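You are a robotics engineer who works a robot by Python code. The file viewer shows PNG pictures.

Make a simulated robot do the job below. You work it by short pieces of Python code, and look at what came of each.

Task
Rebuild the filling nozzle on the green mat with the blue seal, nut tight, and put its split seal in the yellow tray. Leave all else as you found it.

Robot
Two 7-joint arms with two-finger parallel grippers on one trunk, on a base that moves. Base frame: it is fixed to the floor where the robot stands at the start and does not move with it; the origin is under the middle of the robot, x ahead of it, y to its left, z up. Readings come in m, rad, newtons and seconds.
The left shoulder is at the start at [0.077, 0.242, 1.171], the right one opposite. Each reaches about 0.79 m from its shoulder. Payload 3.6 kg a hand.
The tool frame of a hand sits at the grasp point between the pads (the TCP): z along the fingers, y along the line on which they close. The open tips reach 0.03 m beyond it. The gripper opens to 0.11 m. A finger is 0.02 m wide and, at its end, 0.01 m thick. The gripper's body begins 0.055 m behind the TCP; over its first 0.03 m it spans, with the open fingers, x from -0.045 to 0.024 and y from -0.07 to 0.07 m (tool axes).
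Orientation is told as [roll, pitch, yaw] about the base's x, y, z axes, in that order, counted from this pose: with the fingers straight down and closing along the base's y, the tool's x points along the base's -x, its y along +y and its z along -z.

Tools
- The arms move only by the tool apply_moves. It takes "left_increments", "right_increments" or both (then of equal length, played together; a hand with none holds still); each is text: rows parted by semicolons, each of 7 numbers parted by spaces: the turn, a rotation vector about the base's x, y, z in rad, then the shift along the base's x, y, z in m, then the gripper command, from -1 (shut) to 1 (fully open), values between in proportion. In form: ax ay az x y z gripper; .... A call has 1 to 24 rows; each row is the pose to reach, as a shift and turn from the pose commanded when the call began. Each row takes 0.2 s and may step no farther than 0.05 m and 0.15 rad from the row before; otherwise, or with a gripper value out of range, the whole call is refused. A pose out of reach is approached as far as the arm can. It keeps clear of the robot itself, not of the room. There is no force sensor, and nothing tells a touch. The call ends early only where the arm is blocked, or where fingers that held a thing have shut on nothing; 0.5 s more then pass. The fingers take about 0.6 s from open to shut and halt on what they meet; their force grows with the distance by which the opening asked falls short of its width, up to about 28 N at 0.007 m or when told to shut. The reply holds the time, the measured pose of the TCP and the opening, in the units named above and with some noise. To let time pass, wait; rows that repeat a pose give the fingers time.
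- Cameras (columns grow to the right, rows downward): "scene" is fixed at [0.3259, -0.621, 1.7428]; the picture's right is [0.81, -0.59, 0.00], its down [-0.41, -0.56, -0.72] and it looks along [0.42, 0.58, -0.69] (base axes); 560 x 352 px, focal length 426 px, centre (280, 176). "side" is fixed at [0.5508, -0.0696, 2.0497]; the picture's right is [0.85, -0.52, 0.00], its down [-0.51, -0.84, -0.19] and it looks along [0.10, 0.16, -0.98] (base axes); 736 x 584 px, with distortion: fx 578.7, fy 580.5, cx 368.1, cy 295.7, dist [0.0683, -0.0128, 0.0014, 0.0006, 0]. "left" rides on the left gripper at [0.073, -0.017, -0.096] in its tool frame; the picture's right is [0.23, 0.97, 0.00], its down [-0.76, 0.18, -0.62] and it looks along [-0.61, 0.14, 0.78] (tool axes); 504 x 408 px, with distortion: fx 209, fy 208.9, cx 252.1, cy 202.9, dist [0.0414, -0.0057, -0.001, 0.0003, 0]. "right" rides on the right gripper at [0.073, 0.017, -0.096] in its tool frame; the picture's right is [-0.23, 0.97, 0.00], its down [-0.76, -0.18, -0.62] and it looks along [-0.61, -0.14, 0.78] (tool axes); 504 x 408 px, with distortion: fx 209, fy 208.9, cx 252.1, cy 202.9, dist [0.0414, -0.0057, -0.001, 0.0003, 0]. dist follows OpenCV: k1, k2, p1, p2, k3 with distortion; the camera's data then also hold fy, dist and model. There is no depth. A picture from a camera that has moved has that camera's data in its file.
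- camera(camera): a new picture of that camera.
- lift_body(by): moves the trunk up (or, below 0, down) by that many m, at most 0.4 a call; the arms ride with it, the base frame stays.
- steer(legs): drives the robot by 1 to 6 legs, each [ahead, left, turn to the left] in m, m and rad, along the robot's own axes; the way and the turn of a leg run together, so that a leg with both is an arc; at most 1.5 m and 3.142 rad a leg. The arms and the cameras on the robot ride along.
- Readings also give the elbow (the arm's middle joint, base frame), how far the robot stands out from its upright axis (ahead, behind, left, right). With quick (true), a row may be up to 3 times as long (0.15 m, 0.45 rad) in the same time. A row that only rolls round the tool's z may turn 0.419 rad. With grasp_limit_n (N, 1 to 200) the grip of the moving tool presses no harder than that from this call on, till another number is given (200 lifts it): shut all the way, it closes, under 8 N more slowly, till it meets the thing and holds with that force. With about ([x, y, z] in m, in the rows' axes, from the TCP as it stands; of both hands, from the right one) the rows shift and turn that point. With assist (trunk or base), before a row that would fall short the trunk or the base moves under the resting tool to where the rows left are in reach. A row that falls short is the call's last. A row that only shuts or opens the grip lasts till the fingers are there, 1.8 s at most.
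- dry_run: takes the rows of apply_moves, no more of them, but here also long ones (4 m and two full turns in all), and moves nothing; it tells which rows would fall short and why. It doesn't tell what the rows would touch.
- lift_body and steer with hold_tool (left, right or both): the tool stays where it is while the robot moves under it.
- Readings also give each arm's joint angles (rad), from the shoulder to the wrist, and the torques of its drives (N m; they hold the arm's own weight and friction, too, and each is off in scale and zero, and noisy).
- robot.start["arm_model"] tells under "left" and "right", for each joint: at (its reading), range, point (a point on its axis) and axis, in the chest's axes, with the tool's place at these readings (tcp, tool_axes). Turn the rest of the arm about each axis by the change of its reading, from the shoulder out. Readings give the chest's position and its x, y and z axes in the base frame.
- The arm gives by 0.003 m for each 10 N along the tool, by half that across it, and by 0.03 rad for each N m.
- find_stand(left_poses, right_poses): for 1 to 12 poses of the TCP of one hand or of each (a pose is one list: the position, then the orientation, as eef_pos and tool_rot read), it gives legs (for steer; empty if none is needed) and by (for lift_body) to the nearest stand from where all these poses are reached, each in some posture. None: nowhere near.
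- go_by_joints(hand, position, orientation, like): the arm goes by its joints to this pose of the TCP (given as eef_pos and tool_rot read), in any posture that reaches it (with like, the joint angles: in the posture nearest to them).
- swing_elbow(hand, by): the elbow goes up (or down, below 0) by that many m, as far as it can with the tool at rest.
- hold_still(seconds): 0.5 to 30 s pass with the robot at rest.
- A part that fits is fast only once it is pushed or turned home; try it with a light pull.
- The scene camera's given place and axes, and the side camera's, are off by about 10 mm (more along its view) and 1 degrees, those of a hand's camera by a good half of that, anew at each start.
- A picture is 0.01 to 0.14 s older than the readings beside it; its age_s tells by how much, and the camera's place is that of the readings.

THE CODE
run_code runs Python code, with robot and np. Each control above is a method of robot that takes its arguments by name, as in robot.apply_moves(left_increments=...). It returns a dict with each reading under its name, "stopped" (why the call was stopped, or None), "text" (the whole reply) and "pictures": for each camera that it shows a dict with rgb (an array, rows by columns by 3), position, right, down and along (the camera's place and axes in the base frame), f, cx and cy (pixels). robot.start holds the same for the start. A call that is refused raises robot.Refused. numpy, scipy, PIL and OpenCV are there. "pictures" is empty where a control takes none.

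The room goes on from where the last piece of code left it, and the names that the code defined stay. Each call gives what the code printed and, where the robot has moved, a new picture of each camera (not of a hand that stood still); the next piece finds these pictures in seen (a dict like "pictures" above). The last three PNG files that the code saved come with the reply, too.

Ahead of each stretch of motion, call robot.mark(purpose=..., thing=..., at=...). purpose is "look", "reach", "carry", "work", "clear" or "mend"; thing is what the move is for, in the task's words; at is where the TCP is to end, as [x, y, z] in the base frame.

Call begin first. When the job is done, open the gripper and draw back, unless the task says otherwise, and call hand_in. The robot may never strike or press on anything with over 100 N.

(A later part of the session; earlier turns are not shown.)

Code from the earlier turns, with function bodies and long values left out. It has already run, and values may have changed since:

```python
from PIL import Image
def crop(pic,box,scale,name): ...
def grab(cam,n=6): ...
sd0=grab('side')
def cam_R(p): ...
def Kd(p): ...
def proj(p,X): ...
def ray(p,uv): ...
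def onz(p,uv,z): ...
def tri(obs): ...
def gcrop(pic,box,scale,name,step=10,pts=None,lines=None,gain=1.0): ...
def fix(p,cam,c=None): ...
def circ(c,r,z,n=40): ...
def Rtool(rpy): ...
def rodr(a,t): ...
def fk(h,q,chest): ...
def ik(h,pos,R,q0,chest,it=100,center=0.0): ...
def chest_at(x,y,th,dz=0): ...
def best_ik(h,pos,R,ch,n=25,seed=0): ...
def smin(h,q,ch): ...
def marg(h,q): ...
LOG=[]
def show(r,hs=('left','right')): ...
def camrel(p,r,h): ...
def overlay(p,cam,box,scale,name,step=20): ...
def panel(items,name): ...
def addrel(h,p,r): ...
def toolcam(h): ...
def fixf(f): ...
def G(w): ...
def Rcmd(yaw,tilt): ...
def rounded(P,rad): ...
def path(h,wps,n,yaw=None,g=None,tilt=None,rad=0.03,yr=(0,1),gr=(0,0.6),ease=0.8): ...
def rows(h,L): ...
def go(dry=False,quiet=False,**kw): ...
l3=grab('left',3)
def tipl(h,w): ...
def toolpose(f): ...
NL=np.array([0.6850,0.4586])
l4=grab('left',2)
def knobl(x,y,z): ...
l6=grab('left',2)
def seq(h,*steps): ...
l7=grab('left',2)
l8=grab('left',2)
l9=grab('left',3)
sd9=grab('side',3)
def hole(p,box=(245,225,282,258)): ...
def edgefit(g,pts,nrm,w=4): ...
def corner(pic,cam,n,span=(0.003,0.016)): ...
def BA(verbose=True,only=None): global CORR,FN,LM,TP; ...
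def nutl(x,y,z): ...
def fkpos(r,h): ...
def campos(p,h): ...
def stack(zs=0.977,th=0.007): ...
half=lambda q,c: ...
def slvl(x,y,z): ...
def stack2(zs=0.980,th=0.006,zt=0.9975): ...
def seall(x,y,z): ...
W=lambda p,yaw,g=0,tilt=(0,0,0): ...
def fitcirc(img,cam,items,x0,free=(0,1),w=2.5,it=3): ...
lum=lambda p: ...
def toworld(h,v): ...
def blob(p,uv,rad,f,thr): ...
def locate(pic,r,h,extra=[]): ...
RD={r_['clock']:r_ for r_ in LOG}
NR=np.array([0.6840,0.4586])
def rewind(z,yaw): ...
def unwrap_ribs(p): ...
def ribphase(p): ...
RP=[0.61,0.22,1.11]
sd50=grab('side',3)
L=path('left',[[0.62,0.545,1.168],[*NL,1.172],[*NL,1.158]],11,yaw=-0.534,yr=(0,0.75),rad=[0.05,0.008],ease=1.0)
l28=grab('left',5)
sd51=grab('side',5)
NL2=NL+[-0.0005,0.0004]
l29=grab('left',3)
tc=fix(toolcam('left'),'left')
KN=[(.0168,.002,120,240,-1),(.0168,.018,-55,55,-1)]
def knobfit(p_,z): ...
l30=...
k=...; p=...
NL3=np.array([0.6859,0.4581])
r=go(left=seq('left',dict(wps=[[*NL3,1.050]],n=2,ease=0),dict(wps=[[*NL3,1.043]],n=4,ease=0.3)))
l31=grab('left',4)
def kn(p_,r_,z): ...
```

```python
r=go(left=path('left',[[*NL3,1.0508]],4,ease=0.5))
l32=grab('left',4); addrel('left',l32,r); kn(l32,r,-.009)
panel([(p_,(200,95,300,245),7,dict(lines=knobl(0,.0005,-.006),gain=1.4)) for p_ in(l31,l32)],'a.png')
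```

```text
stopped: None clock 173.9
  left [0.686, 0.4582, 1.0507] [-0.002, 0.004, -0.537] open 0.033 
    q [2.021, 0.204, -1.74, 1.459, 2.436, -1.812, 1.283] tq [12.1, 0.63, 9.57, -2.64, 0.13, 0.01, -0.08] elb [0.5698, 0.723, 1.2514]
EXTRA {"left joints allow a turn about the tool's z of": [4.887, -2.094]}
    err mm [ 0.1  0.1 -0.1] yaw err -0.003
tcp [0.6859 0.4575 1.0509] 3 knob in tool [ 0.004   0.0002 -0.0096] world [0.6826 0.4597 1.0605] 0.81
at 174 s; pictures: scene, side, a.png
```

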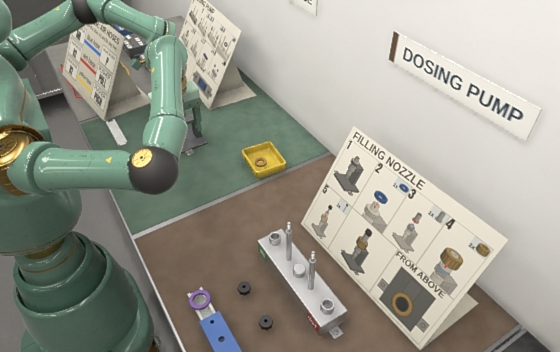

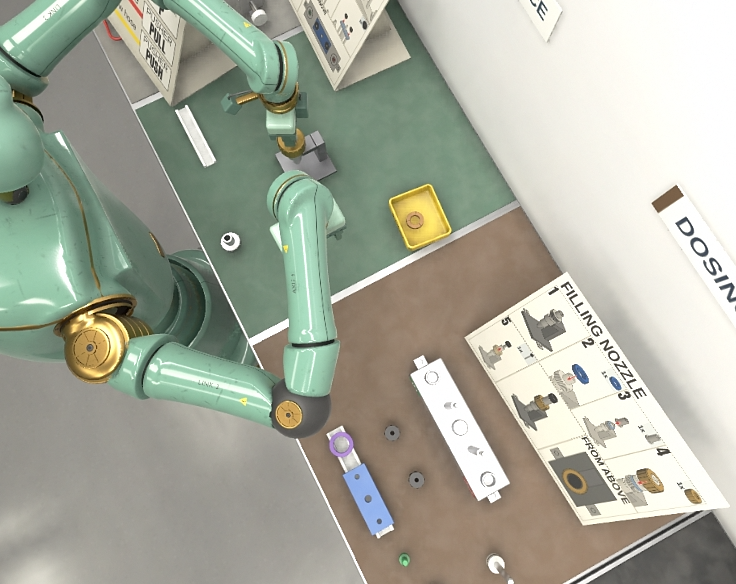

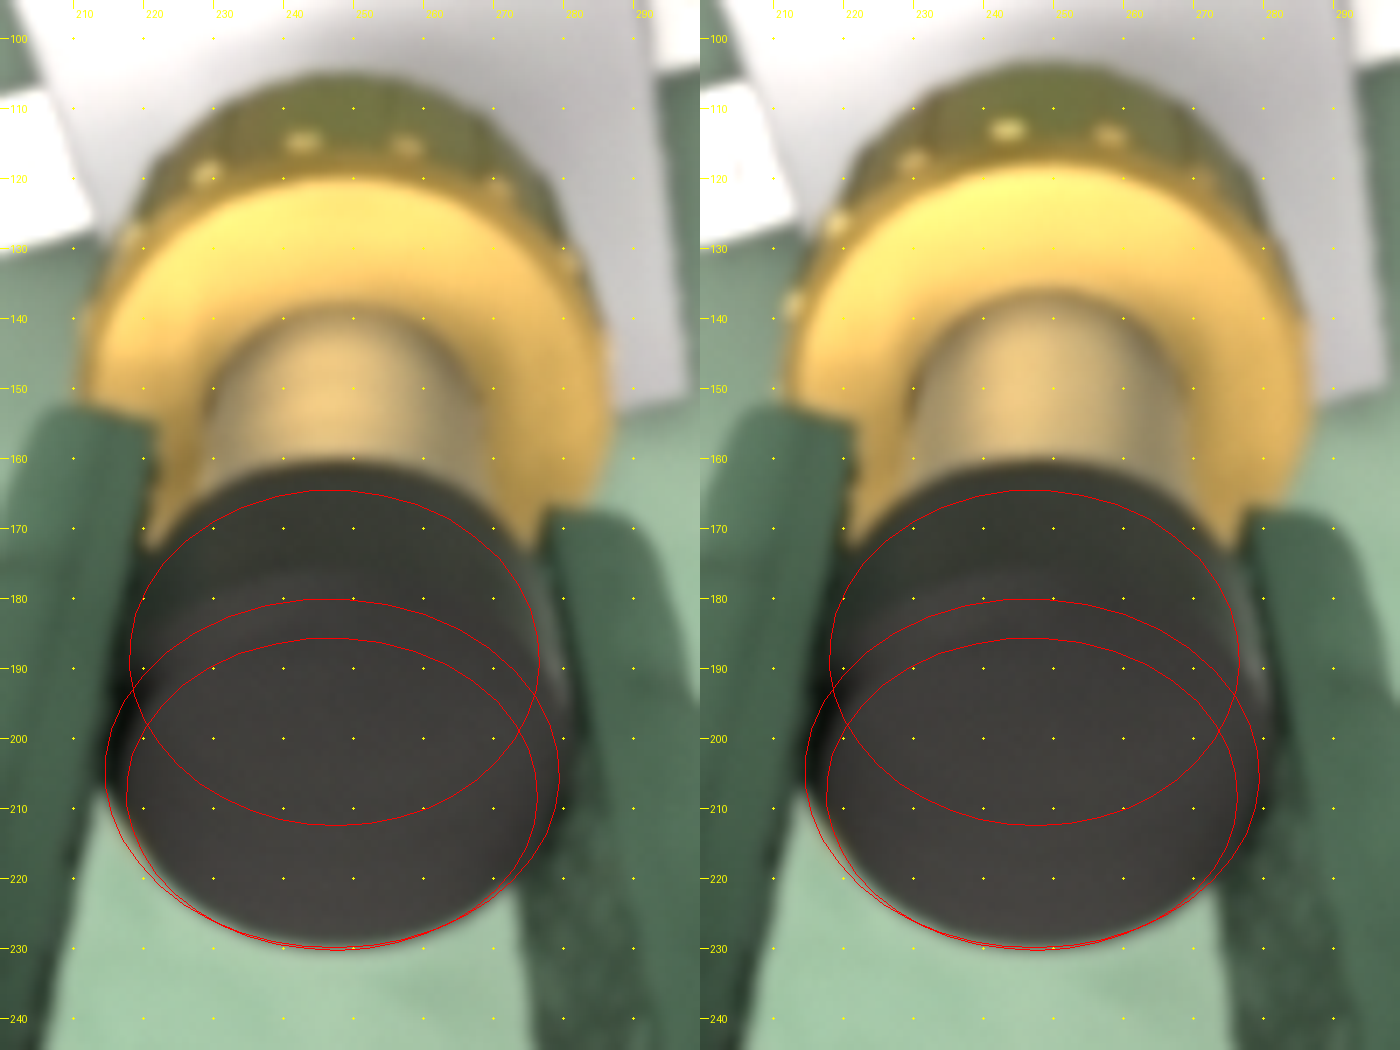

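```python
RD={r_['clock']:r_ for r_ in LOG}
for nm,p_,c,zk_ in[('l3',l3,15.1,1.0555),('l4',l4,16.3,1.0555),('l6',l6,20.7,1.0575),('l7',l7,23.0,1.0555),('l8',l8,24.5,1.0705),('l30',l30,171.3,1.0605),('l31',l31,172.8,1.0555),('l32',l32,173.9,1.058)]:
    p,R,n,e=locate(p_,RD[c],'left')
    k,ek=fitcirc(lum(p_),tc,[(.0168,.002,115,245,-1),(.0168,.018,-55,55,-1)],[0.001,0.0005,p[2]-zk_],w=4,free=(0,1,2))
    yel=p_['rgb'][...,0]
    nn,en=fitcirc(yel,tc,[(.0262,0,-70,70,1)],[0.001,0.0005,p[2]-0.998],w=4)
    print(nm,'tcp',p.round(4),'knob-nut (tool axes, mm)',((k-nn)*1000).round(2),'world',((R@(k-nn))*1000).round(2),round(ek,2),round(en,2),RD[c]['left_joint torques'])
```

```text
l3 tcp [0.6828 0.4575 1.0594] knob-nut (tool axes, mm) [  2.18  -0.39 -59.19] world [-1.91  0.92 59.19] 0.33 0.58 [11.87, 1.16, 9.04, -1.99, 0.06, -0.05, -0.03]
l4 tcp [0.6851 0.4579 1.0585] knob-nut (tool axes, mm) [  1.4   -0.87 -58.79] world [-1.3   0.15 58.79] 0.38 0.35 [11.44, 0.89, 8.42, -2.38, -0.13, -0.02, -0.04]
l6 tcp [0.685  0.4578 1.0804] knob-nut (tool axes, mm) [  1.34  -0.72 -59.77] world [-1.29  0.15 59.77] 0.2 0.31 [11.5, 1.73, 9.03, -2.3, -0.04, -0.13, 0.0]
l7 tcp [0.6864 0.4584 1.0477] knob-nut (tool axes, mm) [  2.66  -0.08 -59.26] world [-1.94  1.39 59.27] 0.81 0.48 [11.76, 1.35, 9.33, -2.22, 0.04, -0.01, -0.01]
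l8 tcp [0.686  0.4585 1.0625] knob-nut (tool axes, mm) [  3.29  -0.4  -74.34] world [-2.58  1.53 74.36] 1.08 0.32 [11.8, 1.4, 9.16, -2.57, 0.07, -0.13, -0.03]
l30 tcp [0.6857 0.4583 1.0531] knob-nut (tool axes, mm) [  3.35  -0.28 -64.65] world [-2.82  1.56 64.66] 0.78 0.29 [10.79, 0.61, 8.64, -0.58, 0.7, 0.05, 0.0]
l31 tcp [0.6858 0.4579 1.0481] knob-nut (tool axes, mm) [  3.07  -0.7  -59.59] world [-2.62  0.98 59.61] 0.8 0.44 [7.72, -0.18, 5.19, -1.31, -0.2, 0.37, -0.04]
l32 tcp [0.6859 0.4575 1.0509] knob-nut (tool axes, mm) [  2.8   -0.85 -62.39] world [-2.54  0.71 62.4 ] 0.79 0.55 [12.1, 0.63, 9.57, -2.64, 0.13, 0.01, -0.08]
at 174 s; pictures: none, as the robot has not moved
```

```python
NL4=np.array([0.6852,0.4585])
r=go(left=path('left',[[*NL4,1.157]],15,ease=0.4))
l33=grab('left',3); addrel('left',l33,r); kn(l33,r,-.009); sd52=grab('side',3)
p,R,n,e=locate(l33,r,'left'); print((p+R@[0,0,.117]).round(4))
panel([(p_,(225,95,275,170),10,dict(gain=1.1)) for p_ in(l28,l33)]+[(sd52,(272,110,308,160),12)],'a.png')
```

```text
stopped: None clock 177.2
  left [0.684, 0.4584, 1.1561] [-0.002, 0.004, -0.537] open 0.033 
    q [2.222, 0.162, -1.71, 1.307, 2.728, -2.019, 1.297] tq [11.27, 1.22, 8.08, -3.77, 0.04, -0.06, 0.01] elb [0.5481, 0.7127, 1.316]
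EXTRA {"left joints allow a turn about the tool's z of": [4.887, -1.92]}
    err mm [-1.2 -0.1 -0.9] yaw err -0.003
tcp [0.6844 0.4575 1.1566] 4 knob in tool [ 0.0041  0.0002 -0.0097] world [0.681  0.4597 1.1663] 0.8
[0.6839 0.4574 1.0396]
at 177 s; pictures: scene, left, side, a.png
```

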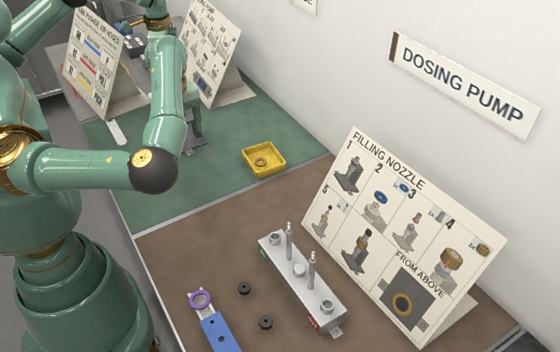

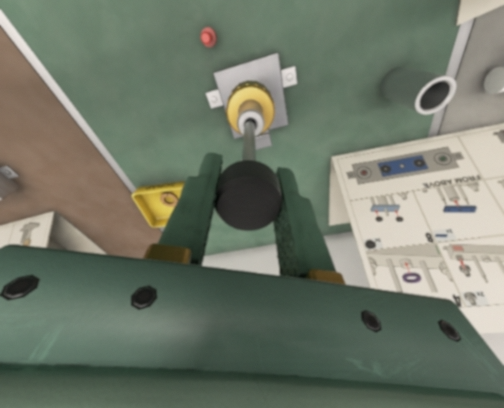

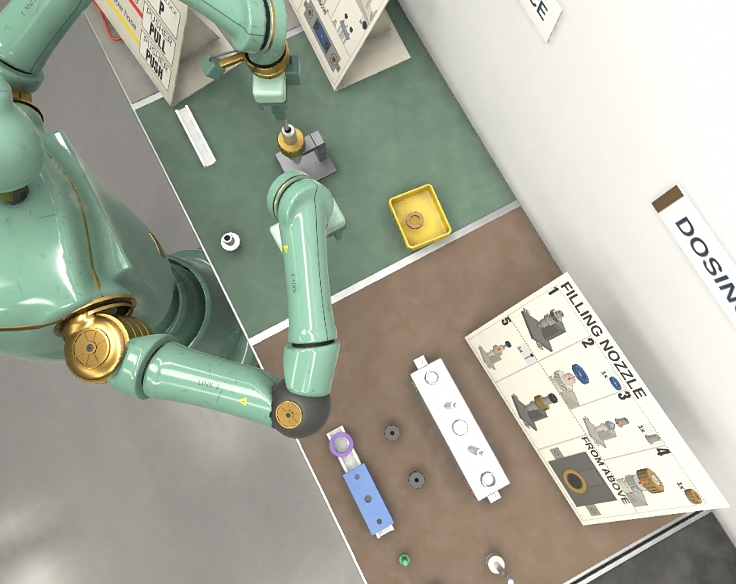

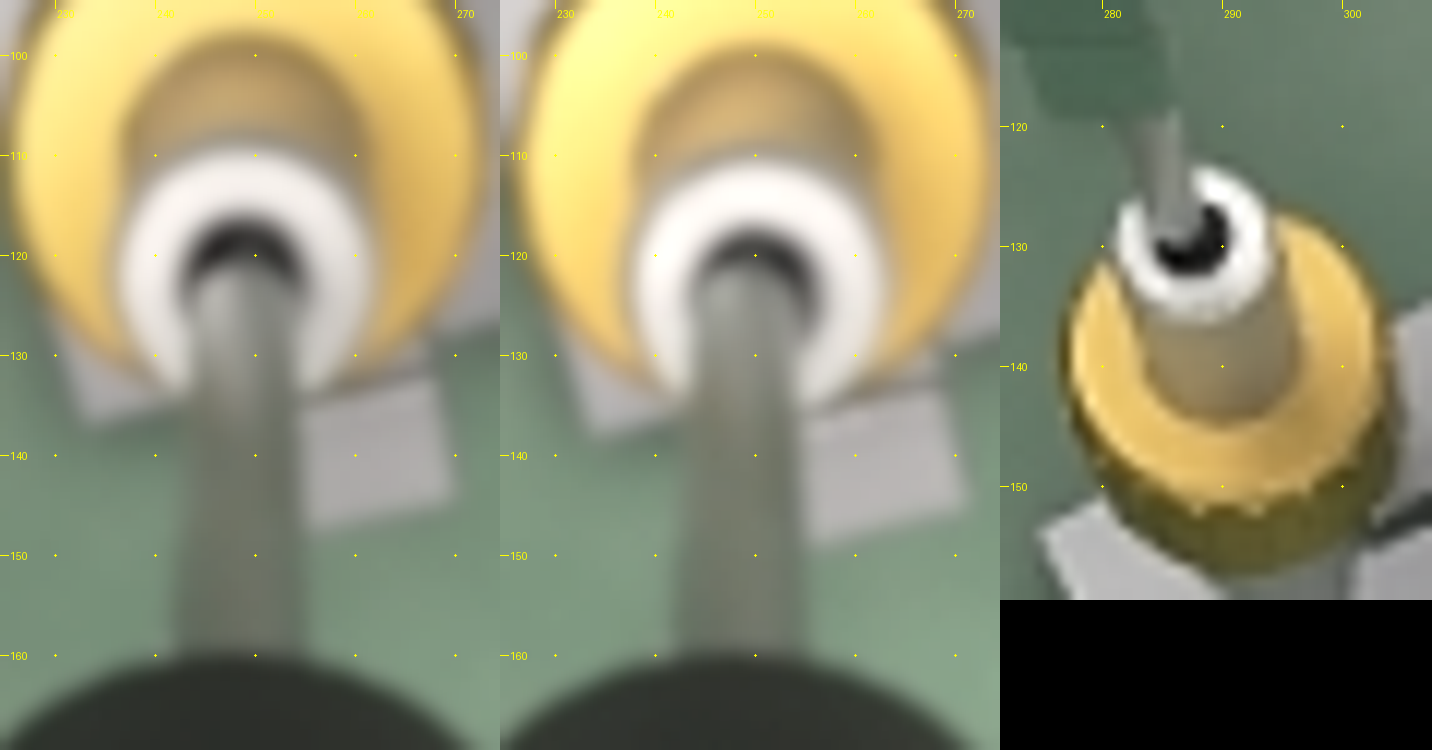

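```python
NL5=np.array([0.6864,0.4591]); NL6=np.array([0.6863,0.4587])
r=go(left=seq('left',dict(wps=[[*NL5,1.1555]],n=1,ease=0),dict(wps=[[*NL5,1.140]],n=3,ease=0),dict(wps=[[*NL6,1.054]],n=13,ease=0.3),dict(wps=[[*NL6,1.040]],n=6,ease=0.3)))
l34=grab('left',4); addrel('left',l34,r); kn(l34,r,-.009)
panel([(p_,(200,95,300,245),7,dict(lines=knobl(0,.0005,-.006),gain=1.4)) for p_ in(l7,l34)],'a.png')
```

```text
stopped: None clock 182.1
  left [0.6861, 0.4564, 1.0471] [-0.004, 0.001, -0.538] open 0.033 
    q [2.014, 0.202, -1.744, 1.452, 2.428, -1.803, 1.274] tq [5.87, 0.19, 2.36, -0.24, 0.08, 0.17, -0.03] elb [0.5705, 0.723, 1.2514]
EXTRA {"left joints allow a turn about the tool's z of": [4.887, -2.269]}
    err mm [-0.2 -2.3  7.1] yaw err -0.004
tcp [0.6868 0.4579 1.0477] 3 knob in tool [ 0.004   0.0002 -0.0096] world [0.6835 0.4601 1.0573] 0.81
at 182 s; pictures: scene, left, side, a.png
```

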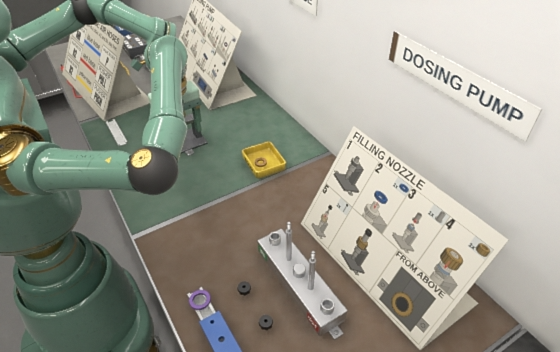

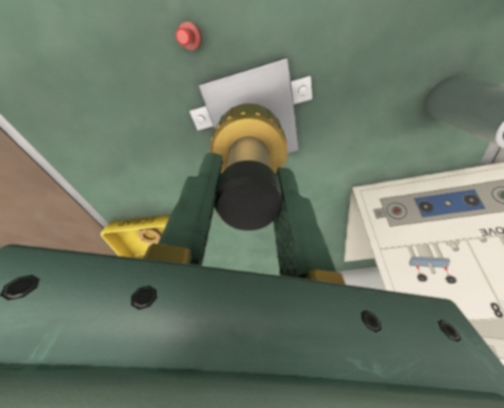

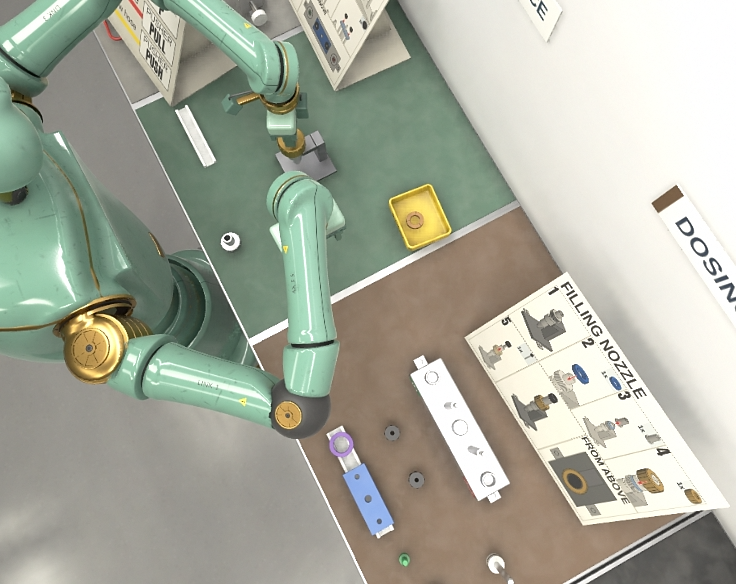

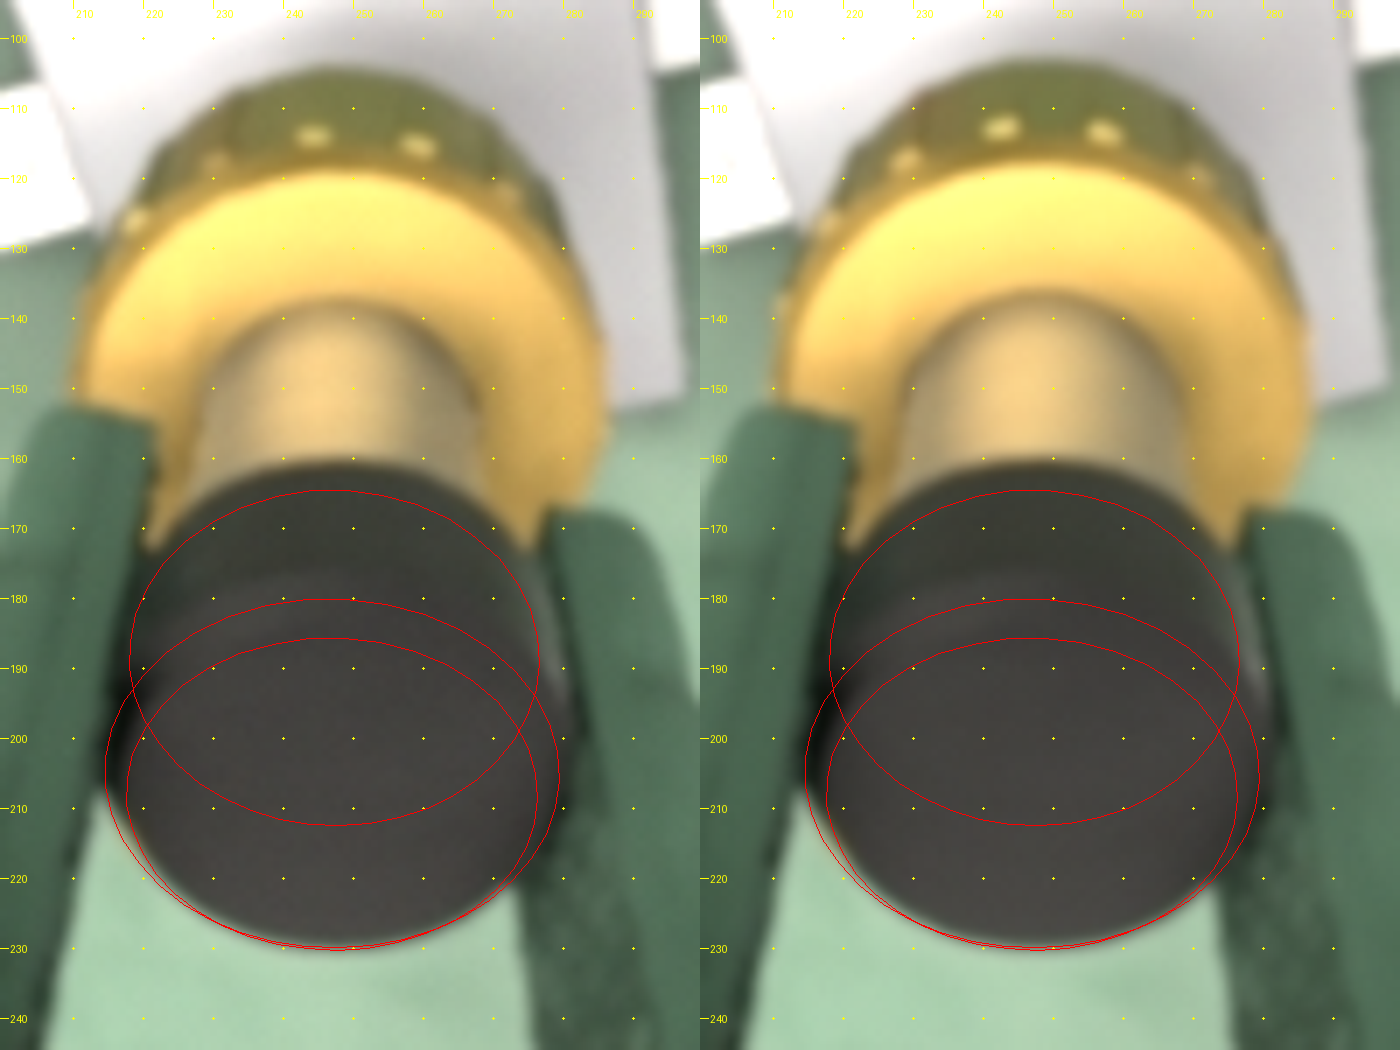

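```python
LP=[0.55,0.60,1.14]
robot.mark(purpose='clear',thing='needle of the filling nozzle',at=LP)
r=go(left=seq('left',dict(wps=[[*NL6,1.0462]],n=2,ease=0),('g',G(0.06)),dict(wps=[[0.6845,0.4584,1.0585]],n=2,ease=0)))
l35=grab('left',5); addrel('left',l35,r); kn(l35,r,.002); kn(l3,RD[15.1],.002); kn(l4,RD[16.3],.002)
r=go(left=path('left',[[0.6845,0.4584,1.115],LP],9,g=1.0,gr=(0.3,0.9),rad=0.02,ease=0.9))
sd53=grab('side',8); sc53=grab('scene',6); l36=grab('left',3)
panel([(p_,(205,95,295,230),5,dict(gain=1.4)) for p_ in(l3,l4,l35)],'a.png')
panel([(p_,(268,110,312,168),14) for p_ in(sd0,sd53)],'b.png')
a0=sd0['rgb']; a1=sd53['rgb']*np.median(a0[150:300,340:380])/np.median(sd53['rgb'][150:300,340:380])
Image.fromarray(np.clip(128+(a1-a0)*1.5,0,255).astype(np.uint8)).resize((1472,1168)).save('c.png')
```

```text
stopped: None clock 183.7
  left [0.6854, 0.4562, 1.0597] [-0.004, 0.001, -0.538] open 0.0601 
    q [2.04, 0.202, -1.738, 1.452, 2.459, -1.822, 1.285] tq [11.81, 0.76, 8.77, -2.51, 0.05, -0.1, -0.03] elb [0.5683, 0.722, 1.256]
EXTRA {"left joints allow a turn about the tool's z of": [4.887, -2.094]}
    err mm [ 0.9 -2.2  1.2] yaw err -0.004
tcp [0.6853 0.4575 1.0598] 3 knob in tool [0.0026 0.0014 0.0026] world [0.6838 0.46   1.0572] 0.29
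tcp [0.6828 0.4576 1.0593] 3 knob in tool [0.0009 0.0024 0.0021] world [0.6832 0.4601 1.0572] 0.31
tcp [0.6851 0.4581 1.0584] 3 knob in tool [0.0018 0.0002 0.0016] world [0.6837 0.4592 1.0568] 0.36
stopped: None clock 185.9
  left [0.5496, 0.5976, 1.1403] [-0.001, -0.005, -0.539] open 0.1089 
    q [2.363, 0.74, -1.705, 2.15, 2.731, -1.908, 1.489] tq [7.89, -1.68, 7.22, -3.89, 0.05, -0.1, -0.06] elb [0.4804, 0.8771, 1.3154]
EXTRA {"left joints allow a turn about the tool's z of": [4.887, -2.094]}
    err mm [-0.4 -2.4  0.3] yaw err -0.005
at 186 s; pictures: scene, left, side, a.png, b.png, c.png
```

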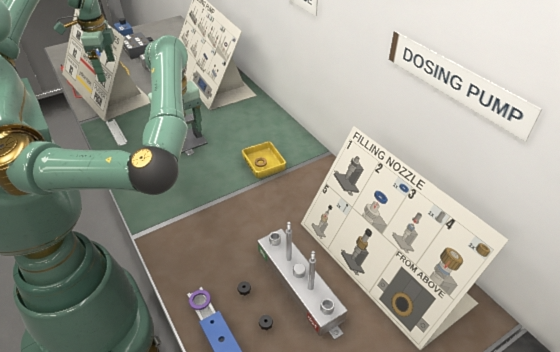

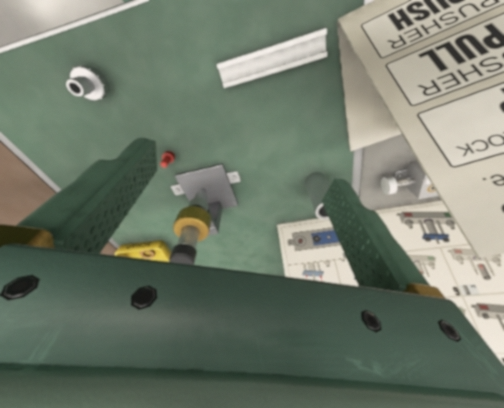

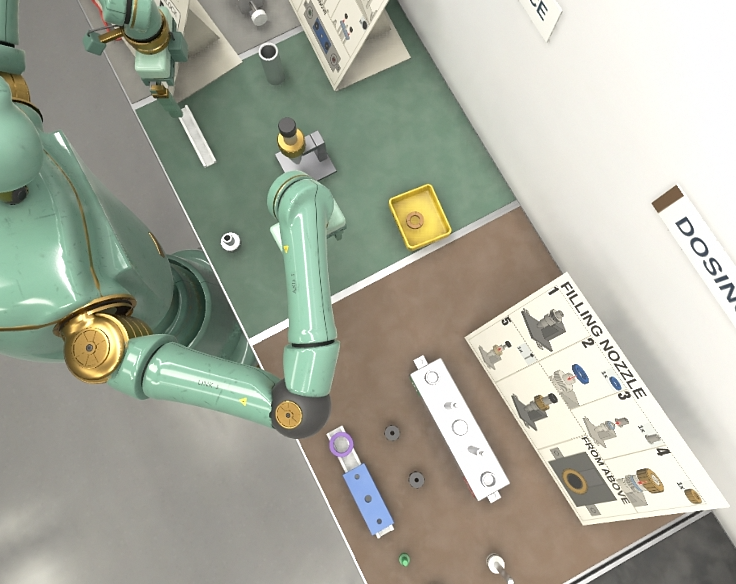

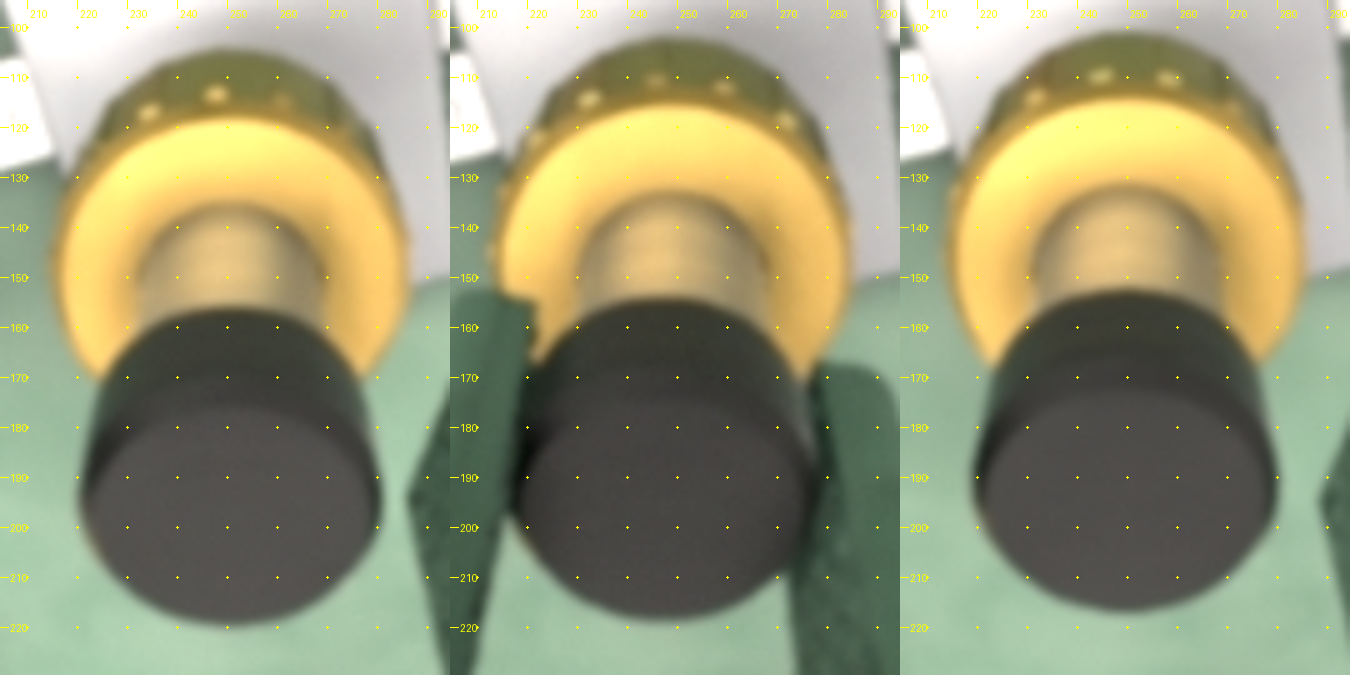

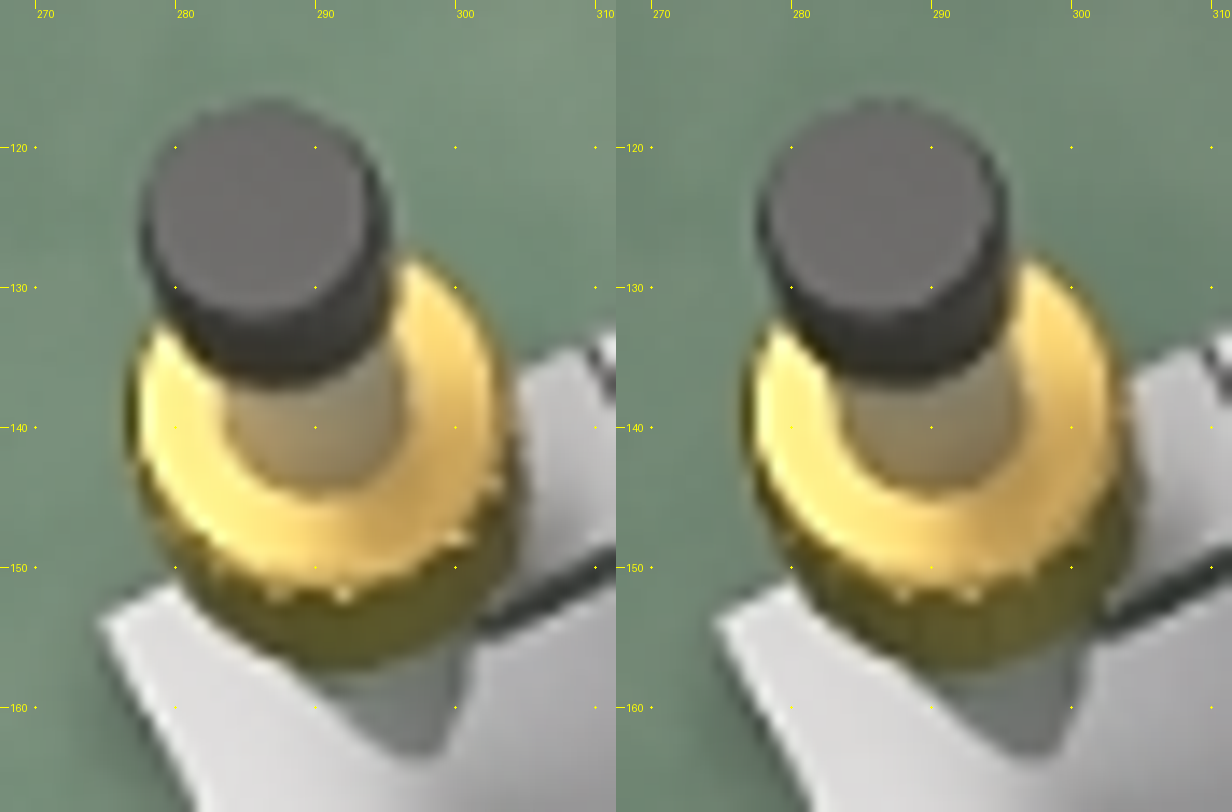

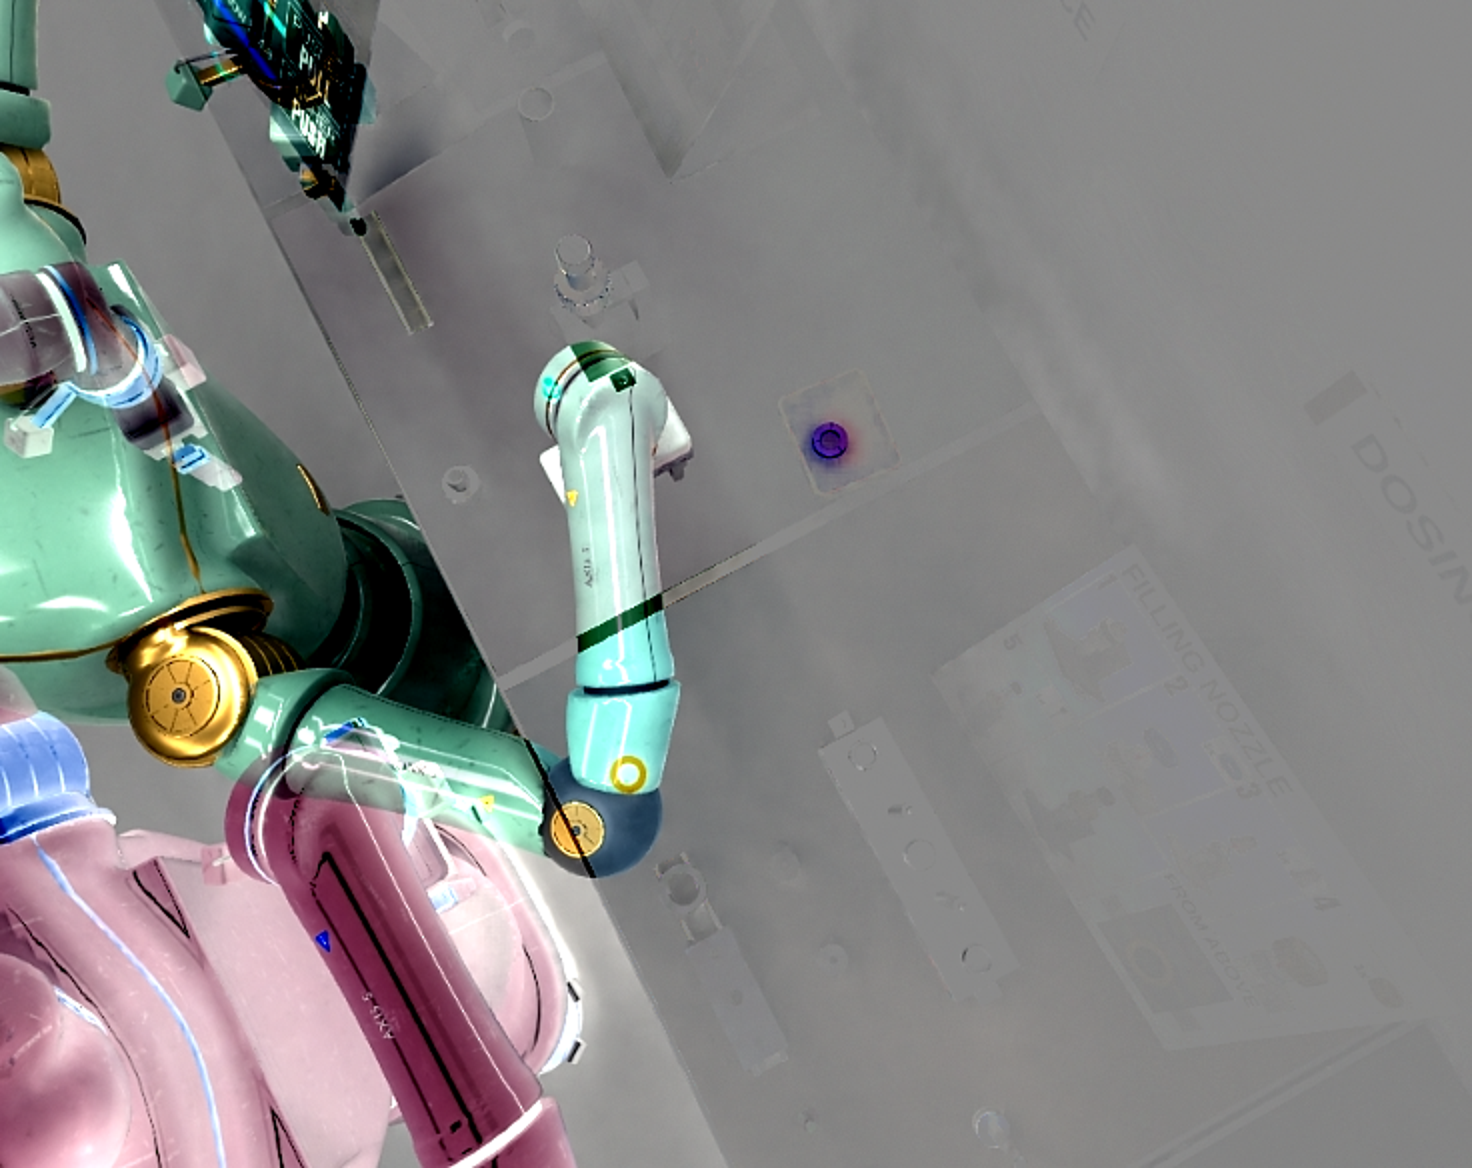

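Request:
hand_in()

```text
Handed in.
```

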